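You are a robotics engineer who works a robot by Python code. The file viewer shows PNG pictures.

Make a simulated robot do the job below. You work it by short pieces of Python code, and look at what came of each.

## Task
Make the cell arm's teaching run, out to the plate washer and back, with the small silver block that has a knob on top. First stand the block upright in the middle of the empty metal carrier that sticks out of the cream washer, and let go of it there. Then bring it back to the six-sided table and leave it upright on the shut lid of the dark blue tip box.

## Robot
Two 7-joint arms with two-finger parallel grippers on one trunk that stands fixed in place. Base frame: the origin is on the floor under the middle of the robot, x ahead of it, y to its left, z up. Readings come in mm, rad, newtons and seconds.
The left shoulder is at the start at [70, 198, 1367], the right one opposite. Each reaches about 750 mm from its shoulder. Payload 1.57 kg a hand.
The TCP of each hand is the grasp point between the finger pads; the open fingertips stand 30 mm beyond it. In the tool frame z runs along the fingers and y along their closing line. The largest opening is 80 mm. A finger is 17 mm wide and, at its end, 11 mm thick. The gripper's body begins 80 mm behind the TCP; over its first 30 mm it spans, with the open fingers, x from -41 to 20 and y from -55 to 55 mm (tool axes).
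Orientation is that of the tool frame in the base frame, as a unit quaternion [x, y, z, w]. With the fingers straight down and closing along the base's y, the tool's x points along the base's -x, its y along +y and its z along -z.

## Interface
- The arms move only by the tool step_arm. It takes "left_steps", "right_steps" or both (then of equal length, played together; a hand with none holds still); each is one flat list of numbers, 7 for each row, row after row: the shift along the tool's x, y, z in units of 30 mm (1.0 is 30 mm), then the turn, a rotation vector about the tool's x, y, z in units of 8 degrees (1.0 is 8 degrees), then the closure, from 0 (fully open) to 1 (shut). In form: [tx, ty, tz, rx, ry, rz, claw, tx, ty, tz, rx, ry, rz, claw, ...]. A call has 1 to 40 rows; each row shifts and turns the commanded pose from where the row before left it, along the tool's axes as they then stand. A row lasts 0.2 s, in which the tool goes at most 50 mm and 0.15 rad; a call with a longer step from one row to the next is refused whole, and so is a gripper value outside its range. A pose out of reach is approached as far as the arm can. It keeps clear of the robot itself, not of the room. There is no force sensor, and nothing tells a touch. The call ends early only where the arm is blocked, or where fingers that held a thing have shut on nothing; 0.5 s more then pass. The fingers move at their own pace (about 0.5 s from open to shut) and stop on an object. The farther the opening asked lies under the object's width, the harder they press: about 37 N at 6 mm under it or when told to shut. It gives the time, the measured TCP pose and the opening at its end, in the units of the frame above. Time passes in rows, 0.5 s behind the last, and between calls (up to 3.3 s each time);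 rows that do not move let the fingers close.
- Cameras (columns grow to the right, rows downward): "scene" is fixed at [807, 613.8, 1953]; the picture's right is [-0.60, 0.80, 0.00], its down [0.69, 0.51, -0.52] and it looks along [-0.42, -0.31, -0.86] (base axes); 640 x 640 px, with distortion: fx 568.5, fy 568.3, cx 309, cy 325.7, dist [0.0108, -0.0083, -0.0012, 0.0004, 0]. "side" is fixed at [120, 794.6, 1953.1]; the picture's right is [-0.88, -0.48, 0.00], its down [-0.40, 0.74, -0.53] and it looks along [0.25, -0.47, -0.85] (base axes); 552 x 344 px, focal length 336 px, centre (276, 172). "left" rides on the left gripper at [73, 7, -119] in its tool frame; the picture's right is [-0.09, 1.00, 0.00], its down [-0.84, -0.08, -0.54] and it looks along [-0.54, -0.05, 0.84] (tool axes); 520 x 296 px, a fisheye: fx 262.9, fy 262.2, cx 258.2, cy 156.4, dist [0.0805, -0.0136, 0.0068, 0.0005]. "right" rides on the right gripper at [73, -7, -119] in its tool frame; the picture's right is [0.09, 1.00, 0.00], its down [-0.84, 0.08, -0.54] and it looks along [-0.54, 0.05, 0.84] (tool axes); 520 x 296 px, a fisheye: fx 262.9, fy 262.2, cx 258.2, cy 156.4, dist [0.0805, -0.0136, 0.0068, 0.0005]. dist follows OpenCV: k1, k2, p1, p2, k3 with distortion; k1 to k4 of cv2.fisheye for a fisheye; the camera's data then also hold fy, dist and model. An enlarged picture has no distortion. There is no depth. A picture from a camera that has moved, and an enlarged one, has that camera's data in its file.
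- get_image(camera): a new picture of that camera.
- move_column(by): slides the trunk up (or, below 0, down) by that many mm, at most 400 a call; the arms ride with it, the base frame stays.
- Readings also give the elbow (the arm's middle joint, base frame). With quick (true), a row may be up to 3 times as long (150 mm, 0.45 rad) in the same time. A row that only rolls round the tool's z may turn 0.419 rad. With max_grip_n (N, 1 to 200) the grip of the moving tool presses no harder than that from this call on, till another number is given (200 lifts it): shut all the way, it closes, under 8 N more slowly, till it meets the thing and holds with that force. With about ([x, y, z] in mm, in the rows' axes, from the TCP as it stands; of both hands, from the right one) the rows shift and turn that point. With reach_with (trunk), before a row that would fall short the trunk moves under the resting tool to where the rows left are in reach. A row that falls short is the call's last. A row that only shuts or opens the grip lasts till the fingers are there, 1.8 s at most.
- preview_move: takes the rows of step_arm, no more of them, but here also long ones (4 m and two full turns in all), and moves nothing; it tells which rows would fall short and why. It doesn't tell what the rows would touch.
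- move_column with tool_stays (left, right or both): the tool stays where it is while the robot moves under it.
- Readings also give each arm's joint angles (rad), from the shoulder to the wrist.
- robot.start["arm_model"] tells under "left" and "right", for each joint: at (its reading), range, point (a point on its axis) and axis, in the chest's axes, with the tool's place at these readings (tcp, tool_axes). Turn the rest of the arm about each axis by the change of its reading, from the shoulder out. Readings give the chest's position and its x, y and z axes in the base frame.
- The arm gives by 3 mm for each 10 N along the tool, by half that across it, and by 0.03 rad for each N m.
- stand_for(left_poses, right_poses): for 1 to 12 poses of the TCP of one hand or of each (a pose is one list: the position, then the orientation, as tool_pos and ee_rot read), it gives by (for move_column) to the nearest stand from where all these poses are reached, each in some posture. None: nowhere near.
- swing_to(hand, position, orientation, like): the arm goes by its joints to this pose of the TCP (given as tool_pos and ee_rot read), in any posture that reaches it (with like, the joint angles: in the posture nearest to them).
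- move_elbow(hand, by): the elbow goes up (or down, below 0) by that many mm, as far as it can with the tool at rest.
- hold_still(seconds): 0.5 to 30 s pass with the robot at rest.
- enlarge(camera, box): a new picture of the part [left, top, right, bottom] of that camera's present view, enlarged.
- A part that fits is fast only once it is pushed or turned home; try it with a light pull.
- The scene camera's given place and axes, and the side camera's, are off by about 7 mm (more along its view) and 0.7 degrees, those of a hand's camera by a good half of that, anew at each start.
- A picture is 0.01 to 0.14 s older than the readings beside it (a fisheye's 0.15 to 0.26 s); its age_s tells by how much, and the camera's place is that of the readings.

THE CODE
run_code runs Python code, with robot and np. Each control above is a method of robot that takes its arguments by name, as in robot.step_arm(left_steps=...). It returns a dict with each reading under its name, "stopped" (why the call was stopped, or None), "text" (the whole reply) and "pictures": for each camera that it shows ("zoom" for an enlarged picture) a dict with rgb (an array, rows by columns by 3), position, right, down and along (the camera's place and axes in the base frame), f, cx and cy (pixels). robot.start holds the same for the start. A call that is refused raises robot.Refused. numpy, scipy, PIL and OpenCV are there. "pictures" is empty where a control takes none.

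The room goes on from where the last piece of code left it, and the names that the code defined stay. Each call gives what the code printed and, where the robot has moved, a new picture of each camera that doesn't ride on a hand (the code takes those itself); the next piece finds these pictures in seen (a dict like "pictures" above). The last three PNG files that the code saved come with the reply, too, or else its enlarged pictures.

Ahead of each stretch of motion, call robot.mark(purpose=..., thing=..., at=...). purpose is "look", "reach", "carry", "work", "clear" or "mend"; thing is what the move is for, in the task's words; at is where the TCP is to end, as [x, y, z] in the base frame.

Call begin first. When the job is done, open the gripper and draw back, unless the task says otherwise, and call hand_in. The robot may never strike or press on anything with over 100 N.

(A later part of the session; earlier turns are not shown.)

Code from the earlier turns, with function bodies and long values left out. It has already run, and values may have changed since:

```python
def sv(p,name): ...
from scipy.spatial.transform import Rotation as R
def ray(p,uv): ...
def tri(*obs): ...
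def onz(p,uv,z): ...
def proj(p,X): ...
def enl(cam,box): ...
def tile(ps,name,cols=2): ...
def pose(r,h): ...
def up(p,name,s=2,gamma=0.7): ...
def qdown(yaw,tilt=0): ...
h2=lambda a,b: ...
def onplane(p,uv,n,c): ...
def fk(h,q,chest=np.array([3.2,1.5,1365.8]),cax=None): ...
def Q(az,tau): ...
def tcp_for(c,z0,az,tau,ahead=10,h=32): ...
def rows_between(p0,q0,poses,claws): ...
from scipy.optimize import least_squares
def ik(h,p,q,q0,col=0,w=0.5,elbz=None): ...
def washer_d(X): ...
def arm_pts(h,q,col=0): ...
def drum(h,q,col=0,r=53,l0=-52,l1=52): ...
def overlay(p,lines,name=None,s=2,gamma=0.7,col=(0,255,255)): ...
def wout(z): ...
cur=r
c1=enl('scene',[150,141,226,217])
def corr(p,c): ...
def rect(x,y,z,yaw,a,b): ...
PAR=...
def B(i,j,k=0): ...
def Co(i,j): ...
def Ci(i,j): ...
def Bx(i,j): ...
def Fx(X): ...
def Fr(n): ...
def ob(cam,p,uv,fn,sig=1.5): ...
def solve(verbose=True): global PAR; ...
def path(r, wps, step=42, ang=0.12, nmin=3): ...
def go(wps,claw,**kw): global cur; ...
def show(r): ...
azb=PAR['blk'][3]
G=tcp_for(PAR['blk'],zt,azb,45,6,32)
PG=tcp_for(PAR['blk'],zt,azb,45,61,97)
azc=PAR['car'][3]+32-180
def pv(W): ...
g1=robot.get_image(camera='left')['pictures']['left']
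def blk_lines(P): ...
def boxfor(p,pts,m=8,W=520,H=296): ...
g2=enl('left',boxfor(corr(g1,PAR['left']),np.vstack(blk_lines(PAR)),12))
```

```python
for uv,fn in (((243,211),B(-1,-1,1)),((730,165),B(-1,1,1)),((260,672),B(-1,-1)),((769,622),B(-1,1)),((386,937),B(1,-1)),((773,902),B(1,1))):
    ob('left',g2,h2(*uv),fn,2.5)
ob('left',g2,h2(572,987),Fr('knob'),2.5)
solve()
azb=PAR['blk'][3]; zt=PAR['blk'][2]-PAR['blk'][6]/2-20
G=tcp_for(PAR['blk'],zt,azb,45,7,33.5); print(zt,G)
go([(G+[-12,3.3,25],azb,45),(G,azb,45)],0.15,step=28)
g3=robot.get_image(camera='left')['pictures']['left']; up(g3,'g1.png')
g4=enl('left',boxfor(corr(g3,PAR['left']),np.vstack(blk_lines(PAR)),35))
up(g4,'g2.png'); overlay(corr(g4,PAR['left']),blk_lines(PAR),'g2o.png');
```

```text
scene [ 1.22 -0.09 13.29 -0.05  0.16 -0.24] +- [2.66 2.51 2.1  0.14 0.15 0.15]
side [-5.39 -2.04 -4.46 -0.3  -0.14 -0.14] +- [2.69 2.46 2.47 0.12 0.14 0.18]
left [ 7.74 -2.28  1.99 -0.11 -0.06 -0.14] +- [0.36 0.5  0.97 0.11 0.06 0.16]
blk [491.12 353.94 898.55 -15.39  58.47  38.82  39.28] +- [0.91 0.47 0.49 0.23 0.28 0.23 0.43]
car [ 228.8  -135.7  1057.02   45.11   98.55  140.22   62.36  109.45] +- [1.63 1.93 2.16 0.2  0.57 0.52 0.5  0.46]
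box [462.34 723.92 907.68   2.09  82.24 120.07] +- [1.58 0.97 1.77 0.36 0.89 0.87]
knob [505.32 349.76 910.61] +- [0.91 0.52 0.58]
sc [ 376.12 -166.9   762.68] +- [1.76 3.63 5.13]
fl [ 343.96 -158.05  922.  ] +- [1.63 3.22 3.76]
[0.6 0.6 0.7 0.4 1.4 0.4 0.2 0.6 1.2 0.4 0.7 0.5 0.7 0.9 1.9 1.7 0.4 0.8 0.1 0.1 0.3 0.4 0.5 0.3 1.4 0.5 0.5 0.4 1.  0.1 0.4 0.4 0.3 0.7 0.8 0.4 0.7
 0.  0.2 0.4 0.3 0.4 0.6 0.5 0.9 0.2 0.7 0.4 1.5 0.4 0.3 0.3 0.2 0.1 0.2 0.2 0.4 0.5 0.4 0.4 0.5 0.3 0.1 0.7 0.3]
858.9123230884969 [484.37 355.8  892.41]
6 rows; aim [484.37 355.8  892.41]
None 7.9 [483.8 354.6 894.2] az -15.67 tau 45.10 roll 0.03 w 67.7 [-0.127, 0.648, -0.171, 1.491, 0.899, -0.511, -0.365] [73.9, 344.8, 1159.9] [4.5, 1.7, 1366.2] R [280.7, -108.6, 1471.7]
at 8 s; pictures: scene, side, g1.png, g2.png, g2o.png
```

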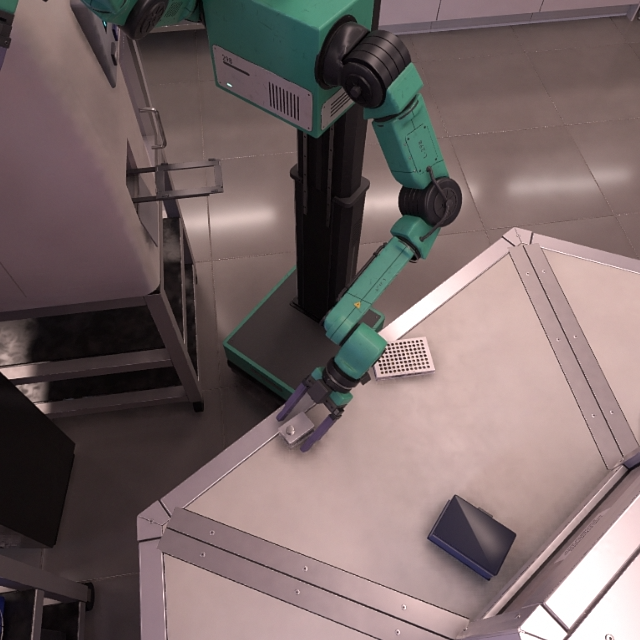

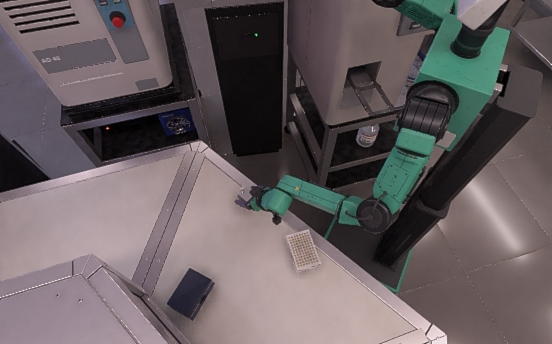

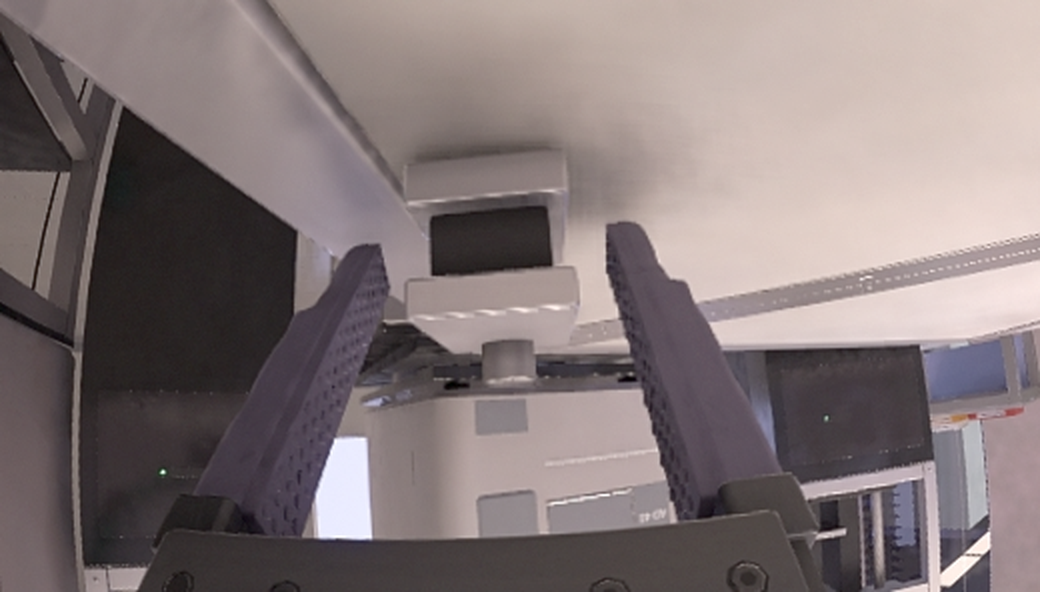

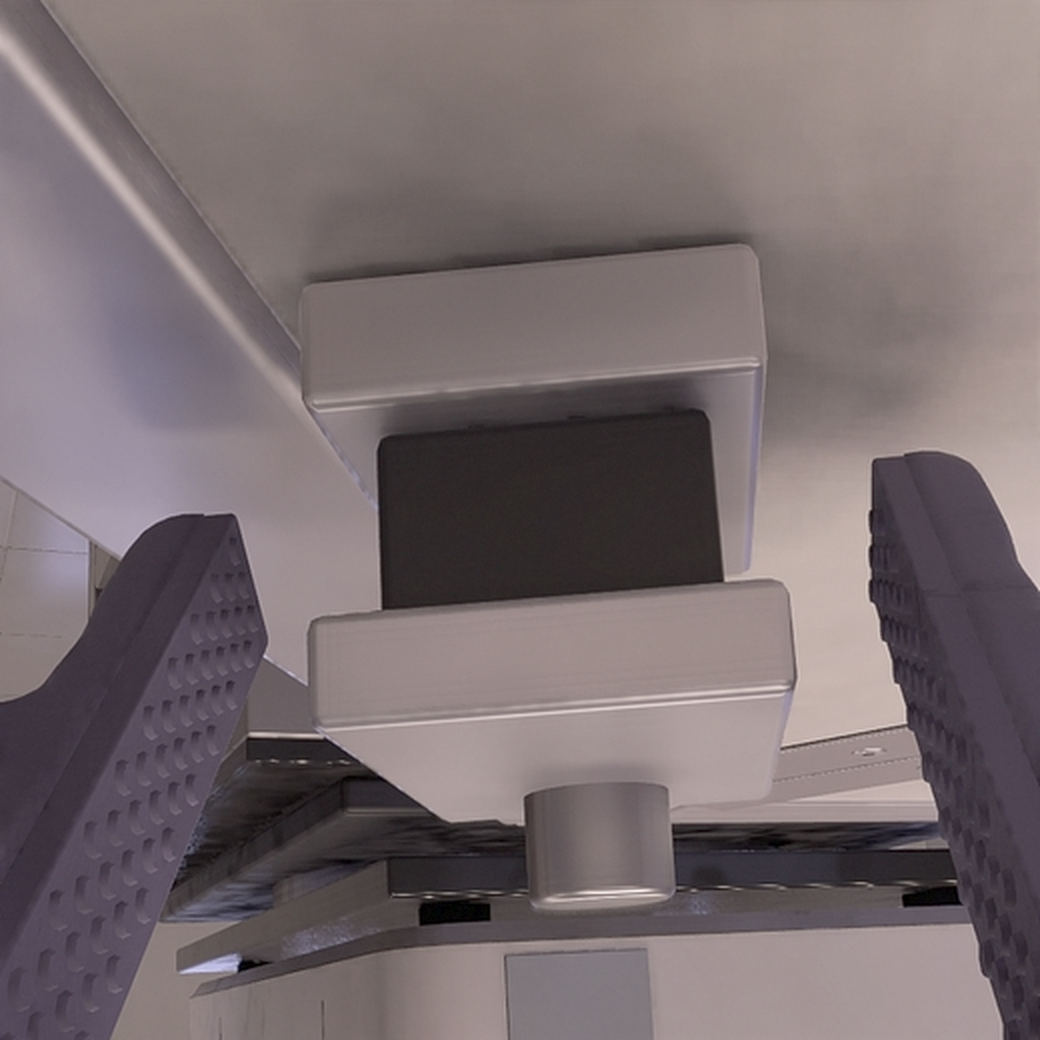

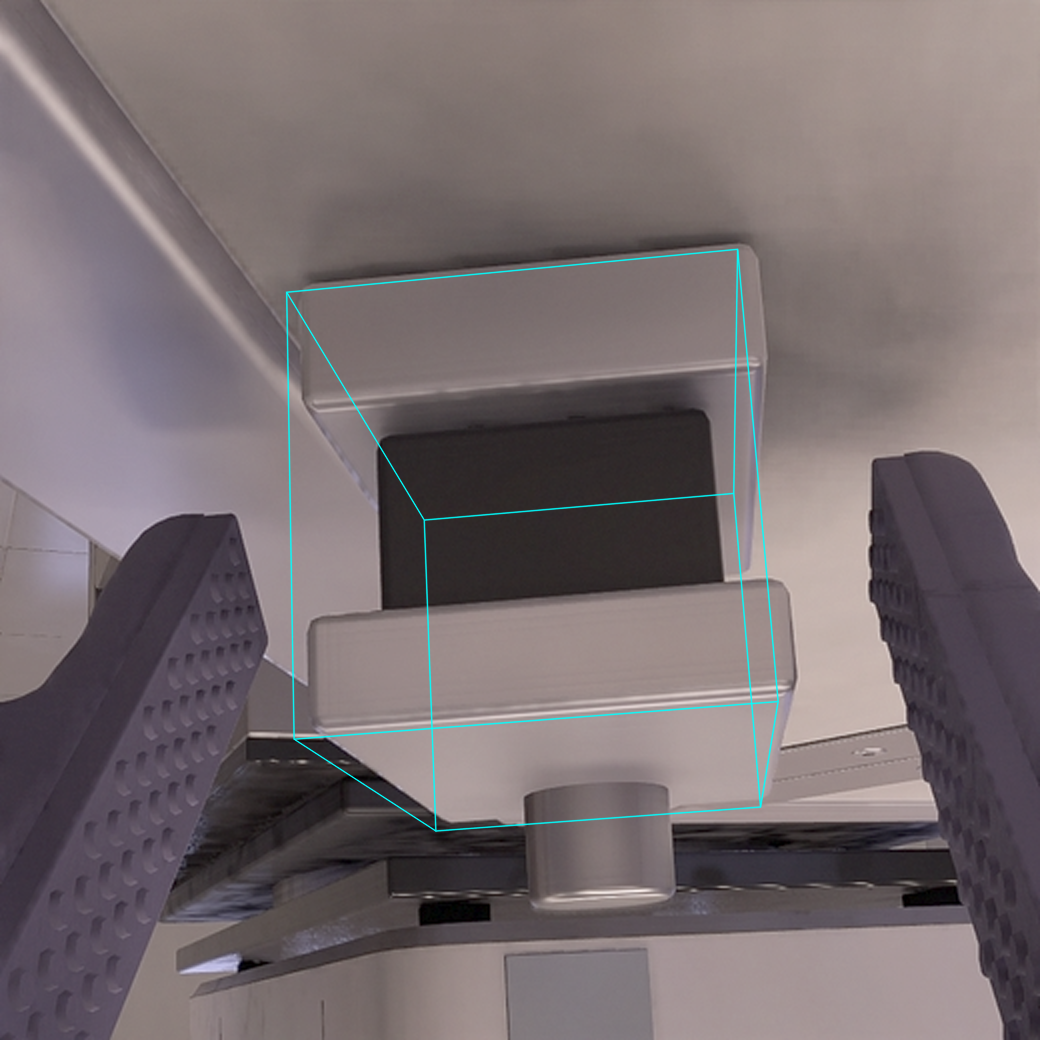

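```python
p,q=pose(cur,'left')
d=(np.array([0,1.9,0])+q.inv().apply([0,0,-1.2]))/30
robot.mark(purpose='reach',thing='small silver block with a knob',at=[float(x) for x in p+q.apply(d*30)])
cur=robot.step_arm(left_steps=[*map(float,d),0,0,0,0.3, 0,0,0,0,0,0,0.44, 0,0,0,0,0,0,0.52, 0,0,0,0,0,0,0.7]); show(cur)
grip0=cur
BOX=boxfor(corr(g3,PAR['left']),np.vstack(blk_lines(PAR)),35)
g5=enl('left',BOX); up(g5,'g2.png')
s5=enl('scene',[255,375,355,475]); up(s5,'s5.png')
```

```text
None 9.4 [484.9 355.4 893. ] az -15.67 tau 45.10 roll 0.03 w 39.7 [-0.119, 0.653, -0.176, 1.477, 0.918, -0.51, -0.379] [70.5, 344.1, 1163.1] [4.1, 1.4, 1366.2] R [280.7, -108.6, 1471.7]
at 9 s; pictures: scene, side, g2.png, s5.png
```

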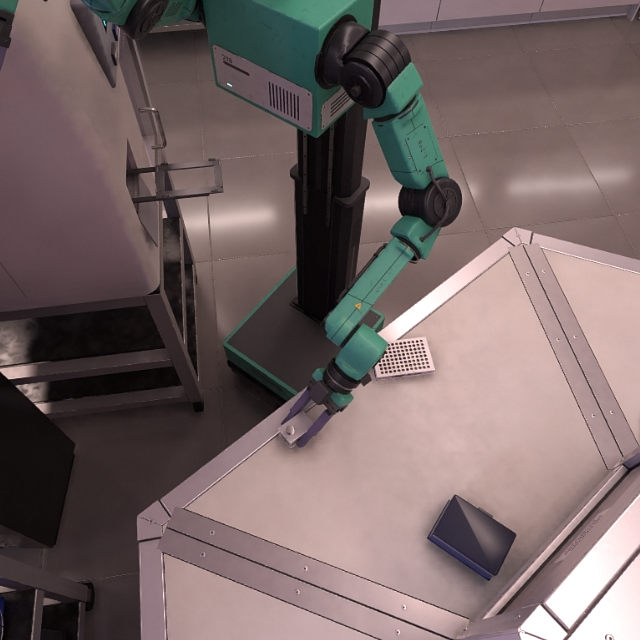

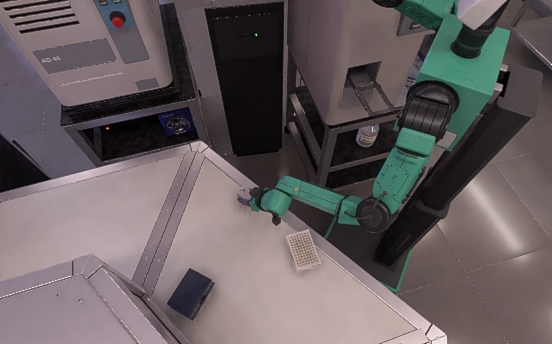

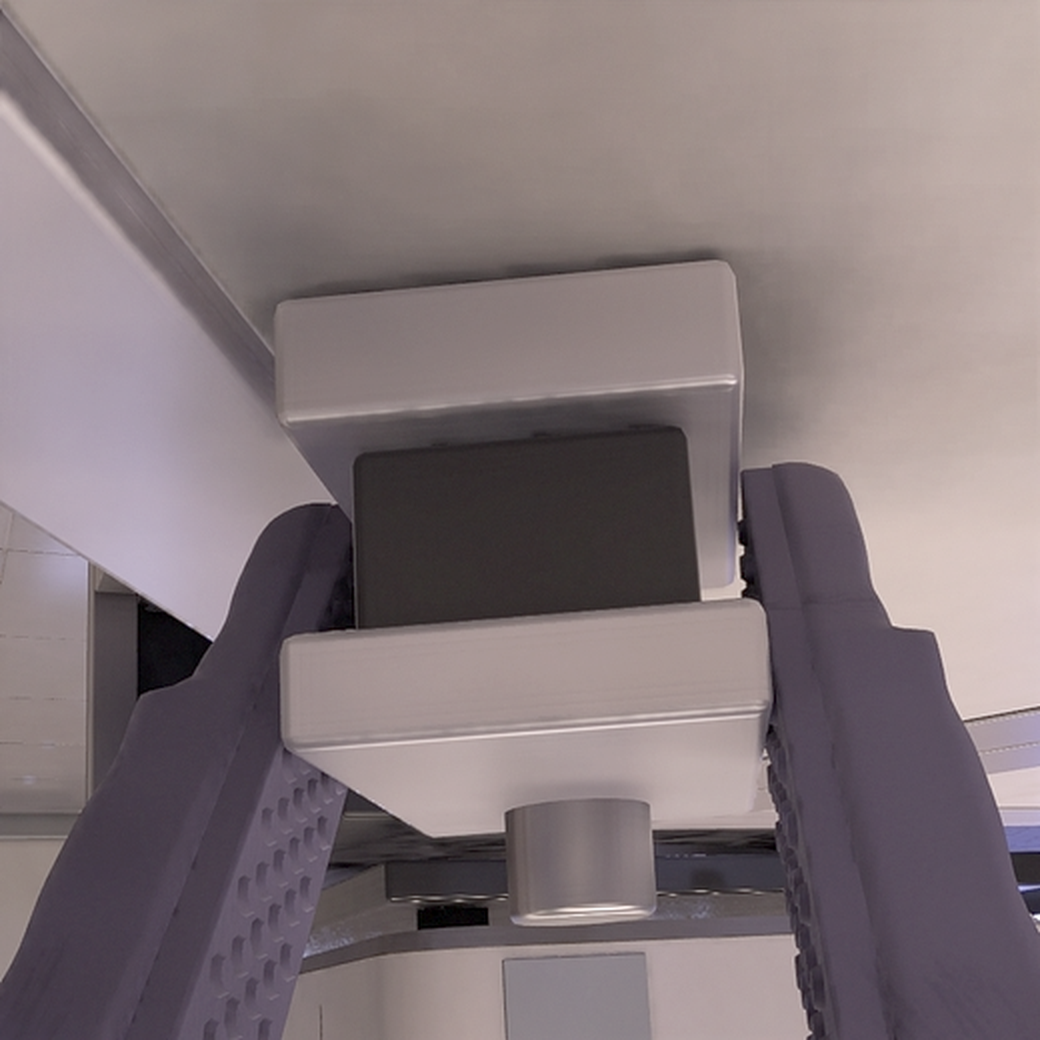

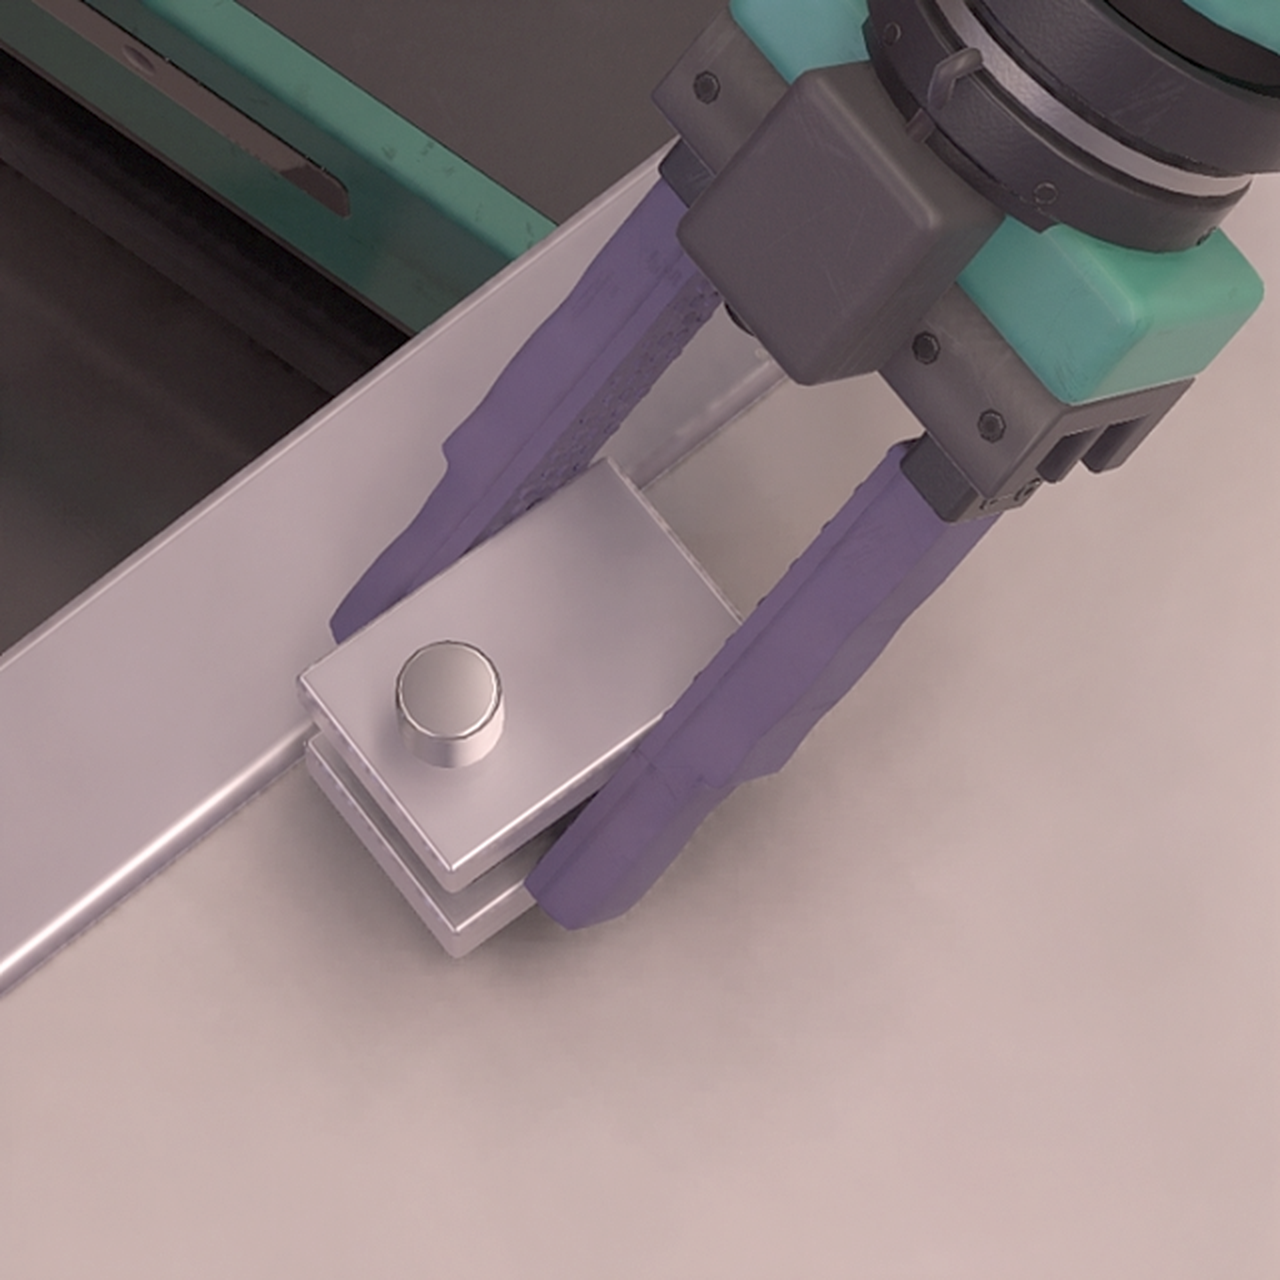

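```python
azc=PAR['car'][3]+31-180; zc_=PAR['car'][2]
p,q=pose(cur,'left')
PL=tcp_for(PAR['car'],zc_,azc,45,7,34); HV=tcp_for(PAR['car'],zc_,azc,45,12,56)
wps=[(p+[-1,-3,50],-16,45.1),(np.array([450,115,1070.]),-45,45.1),(np.array([335,-70,1120.]),-78,45.1),(HV,azc,45.1)]
ps=path(cur,wps); 
r=robot.preview_move(left_steps=rows_between(p,q,ps+[(PL,Q(azc,45.1))],[0.7]*(len(ps)+1))); print(r['text'],len(ps),min(washer_d(x[0])[0] for x in ps))
def car_lines(P):
    return [np.array([F(i,j)(P) for i,j in ((1,1),(1,-1),(-1,-1),(-1,1),(1,1))]) for F in (Co,Ci)]
if r['text'].startswith('every'):
    robot.mark(purpose='carry',thing='small silver block to the metal carrier of the washer',at=[float(x) for x in PL])
    go(wps,0.7)
    hv=cur
    k1=robot.get_image(camera='left')['pictures']['left']; up(k1,'g1.png')
    k2=enl('left',BOX); up(k2,'g2.png')
    print(proj(corr(k1,PAR['left']),np.vstack(car_lines(PAR))))
```

```text
every row is in reach 20 119.62841095772512
20 rows; aim [ 231.68 -124.05 1113.02]
None 14.6 [ 232.1 -122.9 1111.9] az -103.62 tau 45.18 roll -0.40 w 39.7 [0.304, 0.375, -1.11, 2.417, 0.817, -1.41, -0.337] [155.7, 265.4, 1137.9] [2.8, -0.3, 1365.7] R [280.7, -108.6, 1471.7]
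[[134.23 -13.77]
 [377.86  60.18]
 [291.04 112.21]
 [125.04  90.83]
 [134.23 -13.77]
 [163.73  20.75]
 [341.34  66.79]
 [288.05 102.21]
 [148.76  81.49]
 [163.73  20.75]]
at 15 s; pictures: scene, side, g1.png, g2.png
```

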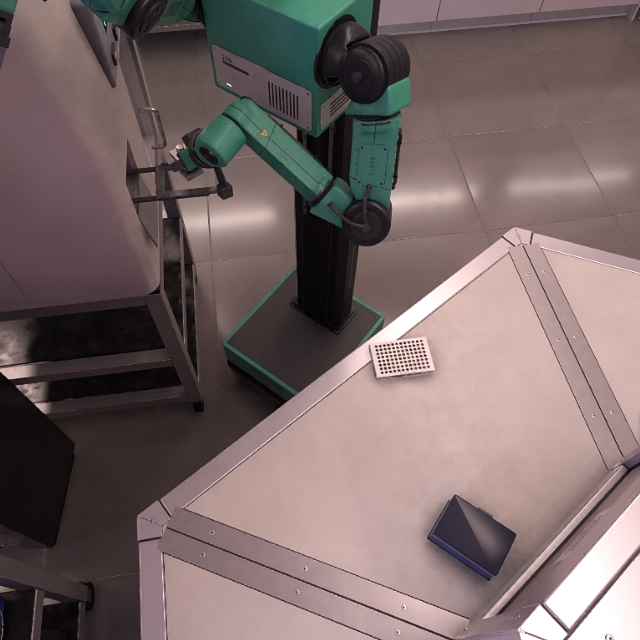

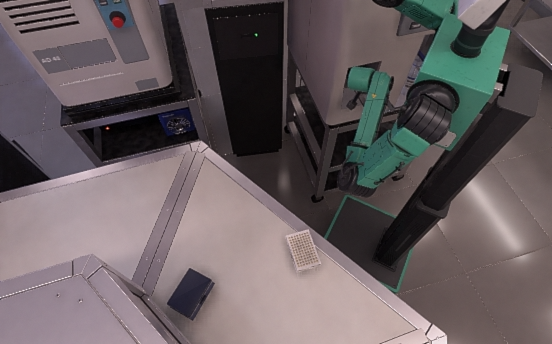

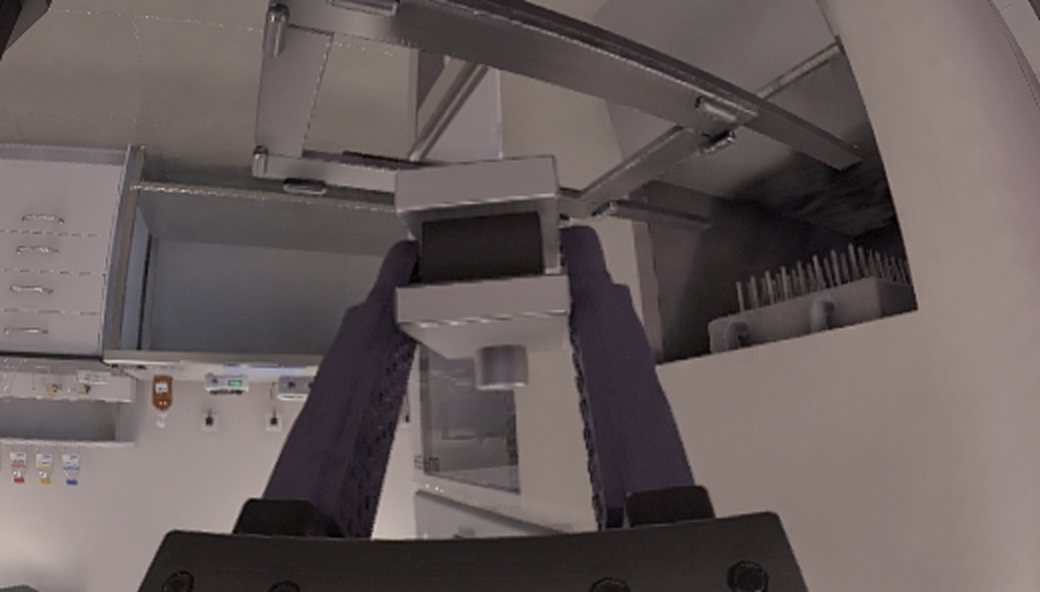

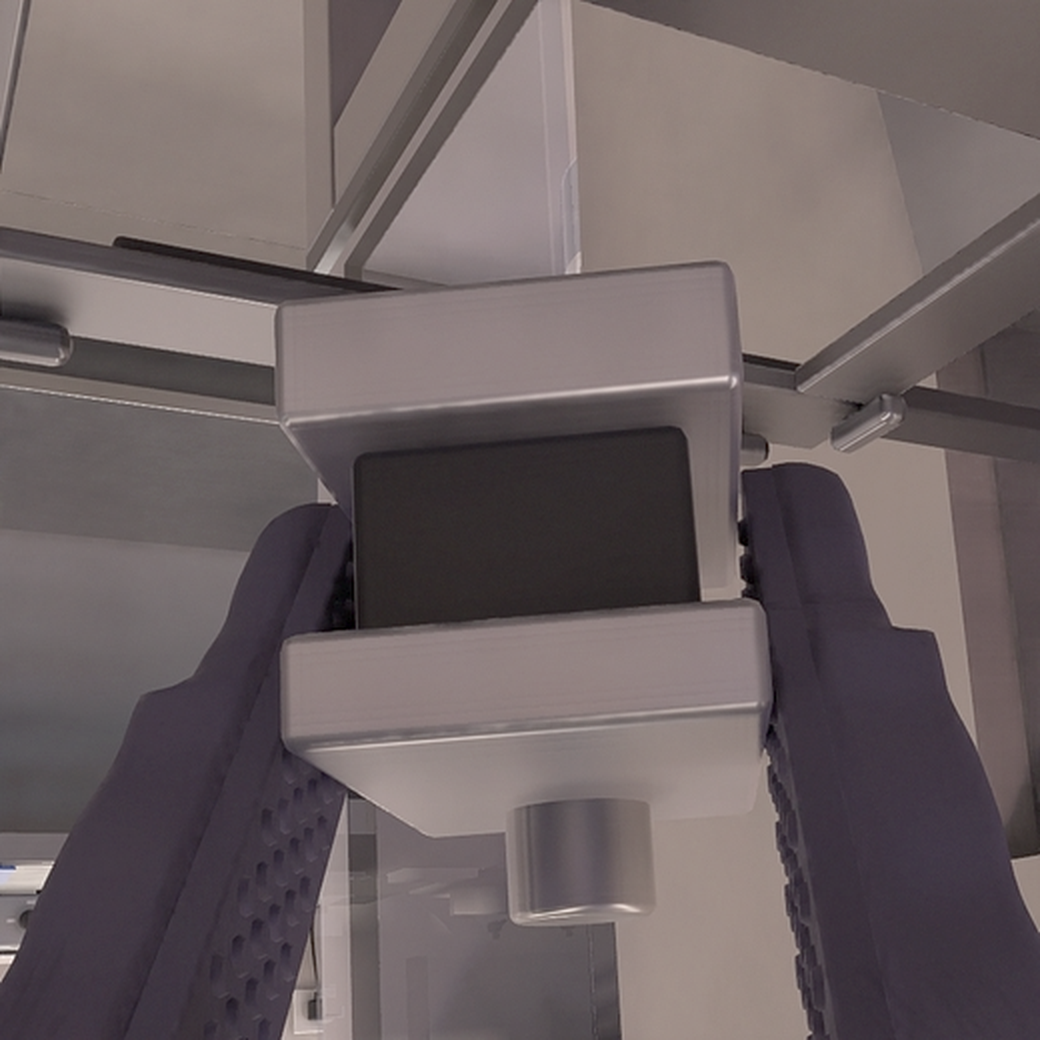

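```python
k3=enl('left',[112,0,212,100]); k4=enl('left',[280,28,380,128])
up(k3,'k3.png',gamma=0.6); up(k4,'k4.png',gamma=0.6)
s6=enl('scene',[150,130,226,206]); up(s6,'s5.png')
for k in (k3,k4): print(2*proj(corr(k,PAR['left']),np.vstack([l[:4] for l in car_lines(PAR)])))
```

```text
[[ 228.17 -120.4 ]
 [2430.83  661.86]
 [1660.86 1141.06]
 [ 260.81  930.21]
 [ 573.26  302.29]
 [2091.36  745.86]
 [1637.83 1060.22]
 [ 480.72  861.79]]
[[-1510.37  -526.29]
 [  972.58   355.52]
 [  104.63   895.7 ]
 [-1473.58   658.02]
 [-1121.37   -49.81]
 [  589.91   450.21]
 [   78.67   804.58]
 [-1225.69   580.89]]
at 15 s; pictures: k3.png, k4.png, s5.png
```

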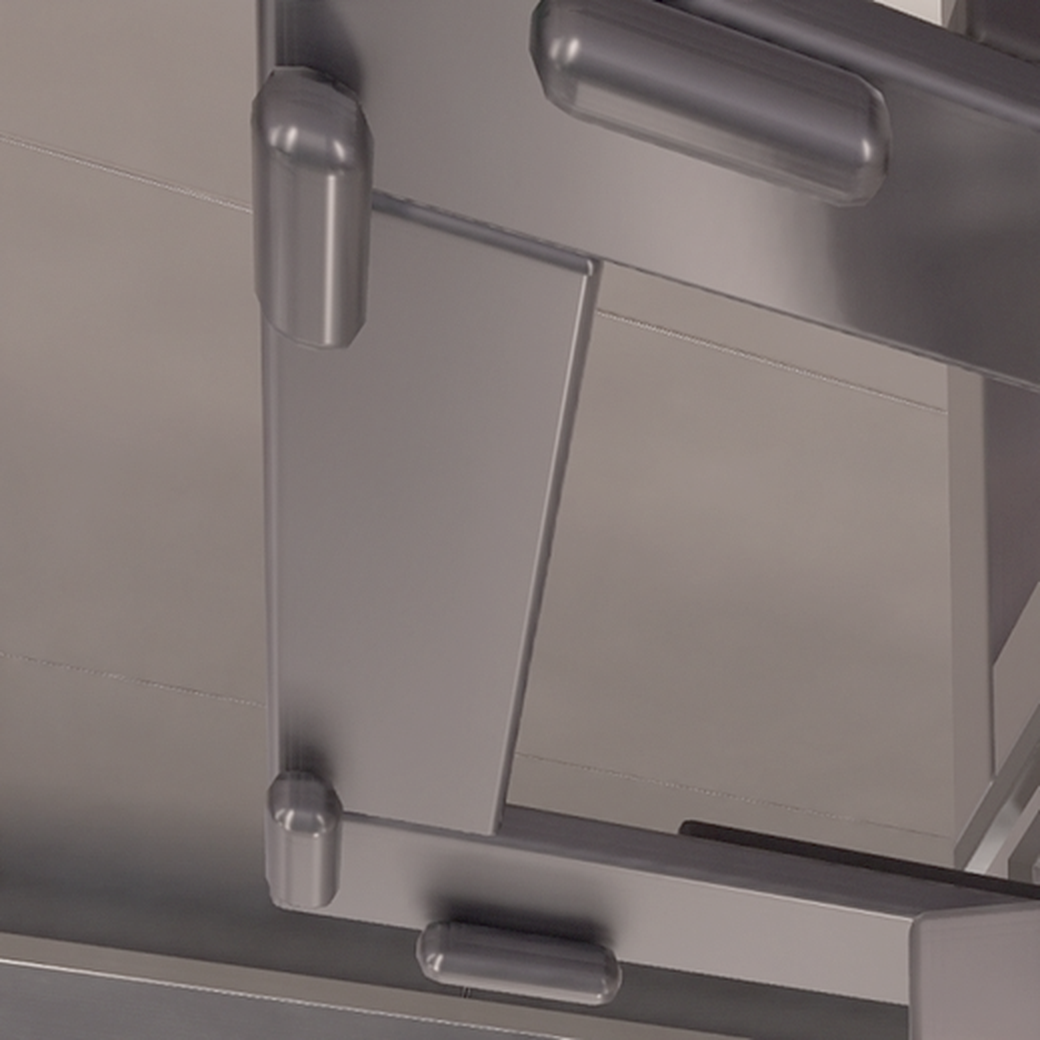

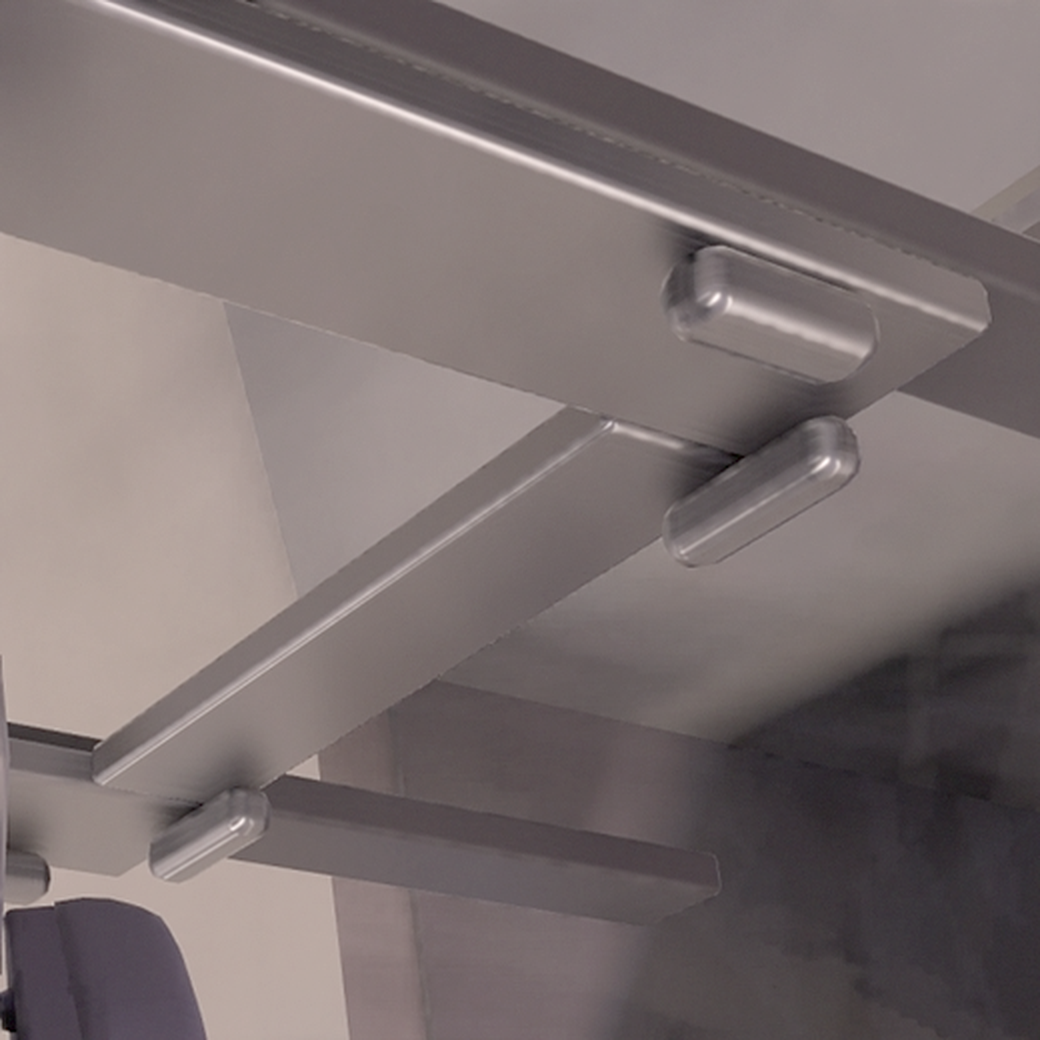

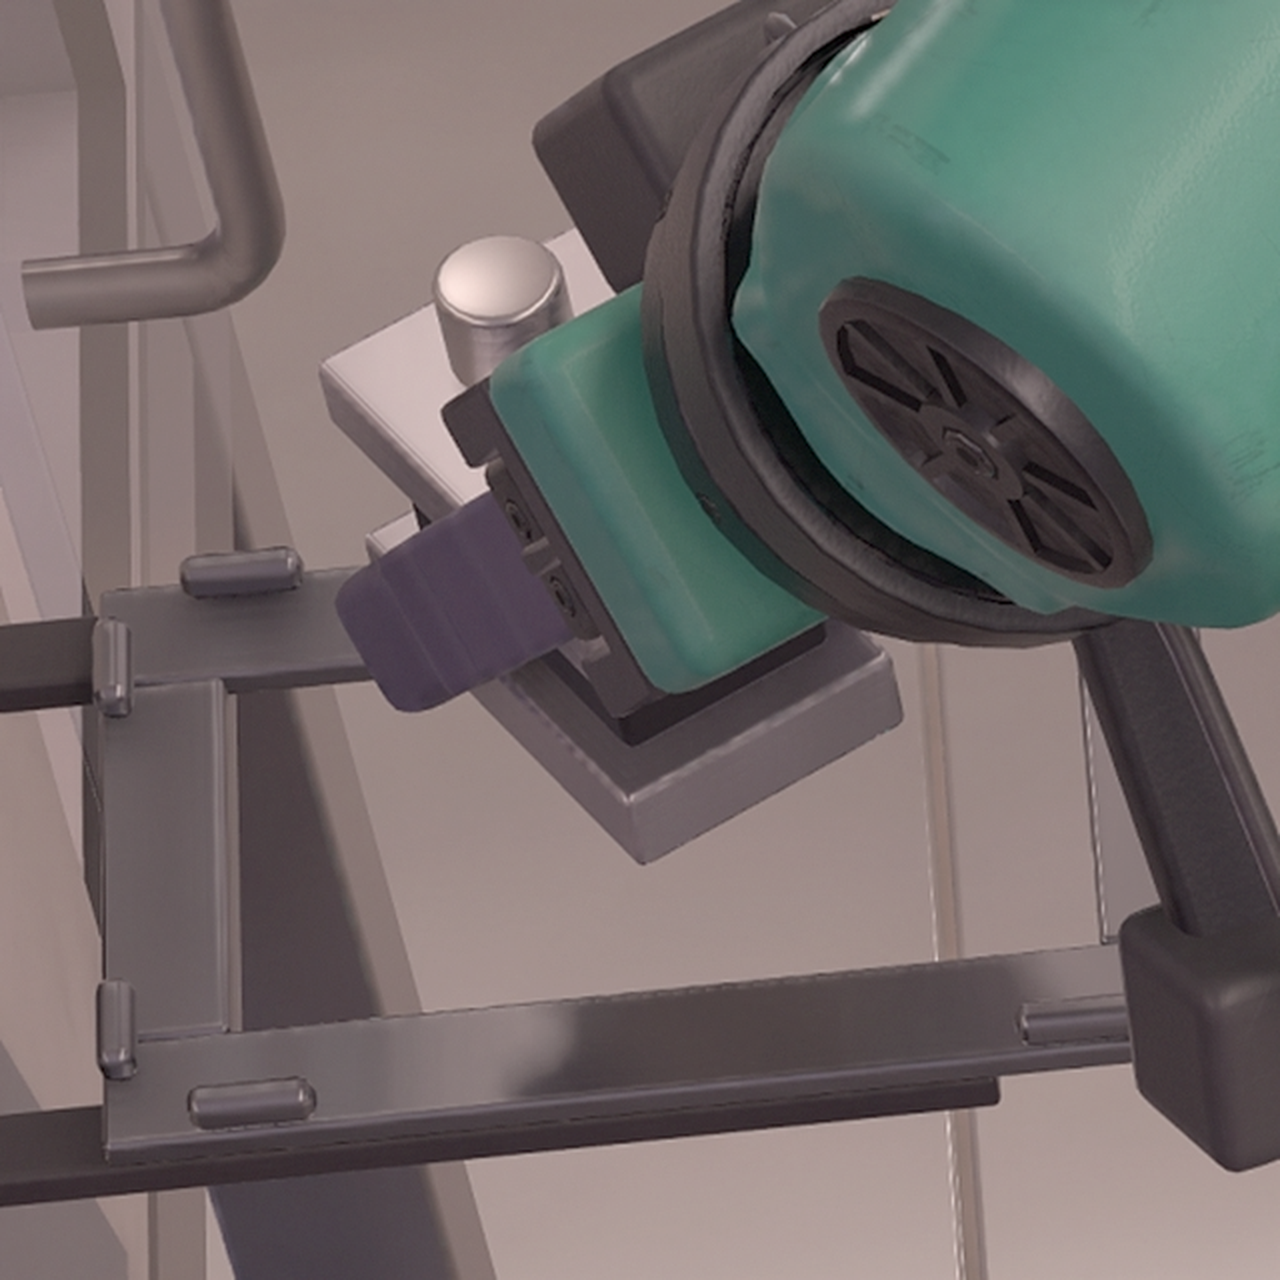

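```python
CAR0=PAR['car'].copy(); Rc=R.from_euler('z',CAR0[3],degrees=True); Pc=CAR0[:3].copy()
CL=PAR['left'].copy(); CL[0]=6.9; CS=PAR['scene'].copy()
e_=0.6
def bp(i,j,z): return np.array([i*(30-e_),j*(20-e_),z])
def cpt(kind,i,j,D): return Pc+Rc.apply([i*D[0 if kind=='o' else 2]/2,j*D[1 if kind=='o' else 3]/2,-0.35])
blk_hand=[(k2,(280,303),bp(-1,-1,e_)),(k2,(730,264),bp(-1,1,e_)),(k2,(288,749),bp(-1,-1,40-e_)),(k2,(768,705),bp(-1,1,40-e_)),(k2,(431,835),bp(1,-1,40-e_)),(k2,(752,808),bp(1,1,40-e_)),(k2,(284,423),bp(-1,-1,12-e_)),(k2,(737,381),bp(-1,1,12-e_))]
car_scene=[(c1,a,k) for a,k in (((103,408),('o',-1,-1)),((1182,302),('o',-1,1)),((1233,849),('o',1,1)),((109,962),('o',1,-1)),((222,496),('i',-1,-1)),((1076,413),('i',-1,1)),((1103,753),('i',1,1)),((226,843),('i',1,-1)))]
def localfit(views,verbose=True):
    # views: dicts with car_hand, blk_hand, blk_scene, r ; block pose in carrier frame for each
    n=len(views)
    def bpose(x): return Pc+Rc.apply(x[:3]),Rc*R.from_euler('ZYX',[x[3],x[4],x[5]],degrees=True)
    def f(x):
        D=x[:4]; cs=x[4:10]; e=[]
        for p,uv,k in car_scene: e.append((2*proj(corr(p,CS+cs),cpt(*k,D))[0]-uv)/2.5)
        for i,v in enumerate(views):
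            ch=x[10+12*i:16+12*i]; t,q=bpose(x[16+12*i:22+12*i])
            for p,uv,k in v['car_hand']: e.append((2*proj(corr(p,CL+ch),cpt(*k,D))[0]-uv)/2.5)
            for p,uv,l in v['blk_hand']:
                pp=dict(p); pp.update({a:v['car_hand'][0][0][a] for a in ('position','right','down','along')})
                e.append((2*proj(corr(pp,CL+ch),t+q.apply(l))[0]-uv)/2.5)
            for p,uv,l in v['blk_scene']: e.append((2*proj(corr(p,CS+cs),t+q.apply(l))[0]-uv)/2.5)
        m=len(e)
        e+=[(D-CAR0[4:])/1.0,cs/[3,3,3,.15,.15,.15]]+[x[10+12*i:16+12*i]/[3,3,3,.3,.3,.3] for i in range(n)]
        f.m=m
        return np.concatenate(e)
    x0=np.r_[CAR0[4:],np.zeros(6),np.tile([0,0,0,0,0,0,0,0,10,-149,0,0],n)]
    s=least_squares(f,x0); sd=np.sqrt(np.diag(np.linalg.inv(s.jac.T@s.jac)))
    print('dims',s.x[:4],sd[:4])
    for i in range(n): print('cam',s.x[10+12*i:16+12*i],'\nblock V,U,z,yaw,pitch,roll',s.x[16+12*i:22+12*i],'+-',sd[16+12*i:22+12*i])
    print(np.round(np.linalg.norm(s.fun[:2*f.m].reshape(-1,2),axis=1),1))
    return s.x
v1=dict(car_hand=[(k3,(592,267),('i',1,1)),(k3,(498,831),('i',-1,1)),(k3,(274,905),('o',-1,1)),(k4,(610,424),('i',1,-1)),(k4,(98,781),('i',-1,-1)),(k4,(986,329),('o',1,-1)),(k4,(121,873),('o',-1,-1))],
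 blk_hand=blk_hand,
 blk_scene=[(s6,(645,862),bp(-1,1,e_)),(s6,(629,797),bp(-1,1,12-e_)),(s6,(901,719),bp(-1,-1,e_)),(s6,(887,655),bp(-1,-1,12-e_)),(s6,(322,366),bp(1,1,40-e_)),(s6,(368,537),bp(1,1,12-e_))])
X1=localfit([v1]); X1b=localfit([dict(v1,blk_scene=[])])
```

```text
dims [ 98.05 140.56  61.74 110.3 ] [0.32 0.32 0.27 0.26]
cam [-0.78  1.8  -0.37 -0.02  0.07  0.03] 
block V,U,z,yaw,pitch,roll [   1.67    2.65   25.59 -148.55   -0.17   -0.56] +- [0.35 0.17 0.26 0.22 0.24 0.22]
[0.4 1.  1.2 0.9 0.1 0.3 0.7 0.8 0.8 1.6 1.3 0.6 0.1 1.1 0.7 1.2 0.9 1.1 1.1 0.8 0.3 0.9 0.7 1.  1.3 0.9 1.  1.3 0.5]
dims [ 97.86 140.18  61.67 109.93] [0.34 0.37 0.29 0.31]
cam [-0.46  1.52  0.02 -0.06 -0.01 -0.03] 
block V,U,z,yaw,pitch,roll [   1.34    2.33   25.36 -148.58   -0.27   -0.65] +- [0.51 0.29 0.29 0.27 0.27 0.23]
[0.5 0.8 1.1 0.9 0.2 0.4 0.8 0.7 0.3 1.5 1.4 0.7 0.2 1.1 0.7 1.2 0.9 1.3 1.  0.6 0.5 0.7 0.8]
at 15 s; pictures: none, as the robot has not moved
```

```python
def blk_move(b,target,fr,claw=0.7):
    # b,target: block pose in carrier frame (V,U,z,yaw,pitch,roll)
    global cur
    p,q=pose(cur,'left'); b=np.array(b,float); target=np.array(target,float)
    Rb=lambda x:Rc*R.from_euler('ZYX',x[3:],degrees=True)
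    off=Rb(b).apply([-7,0,34]); ps=[]
    for s in fr:
        x=b+(target-b)*s; dR=Rb(x)*Rb(b).inv()
        ps.append((p-off+Rc.apply(x[:3]-b[:3])+dR.apply(off),dR*q))
    cur=robot.step_arm(left_steps=rows_between(p,q,ps,[claw]*len(ps))); print('aim',ps[-1][0]); show(cur)
b=X1[16:22]
robot.mark(purpose='carry',thing='small silver block to the metal carrier of the washer',at=[232.5,-126,1086.5])
blk_move(b,[0,0,3.0,b[3],-0.05,-0.05],[0.25,0.6,0.87,1])
k2b=enl('left',BOX);k3b=enl('left',[100,15,200,115]); k4b=enl('left',[280,45,380,145])
s7=enl('scene',[150,130,226,206])
up(k3b,'k3.png',gamma=0.6); up(k4b,'k4.png',gamma=0.6); up(s7,'s5.png')
```

```text
aim [ 232.49 -125.95 1089.33]
None 15.8 [ 232.8 -125.6 1090.2] az -103.61 tau 45.13 roll 0.29 w 39.7 [0.276, 0.393, -1.138, 2.37, 0.778, -1.346, -0.386] [146.4, 271.0, 1134.6] [2.9, -0.5, 1365.7] R [280.7, -108.6, 1471.7]
at 16 s; pictures: scene, side, k3.png, k4.png, s5.png
```

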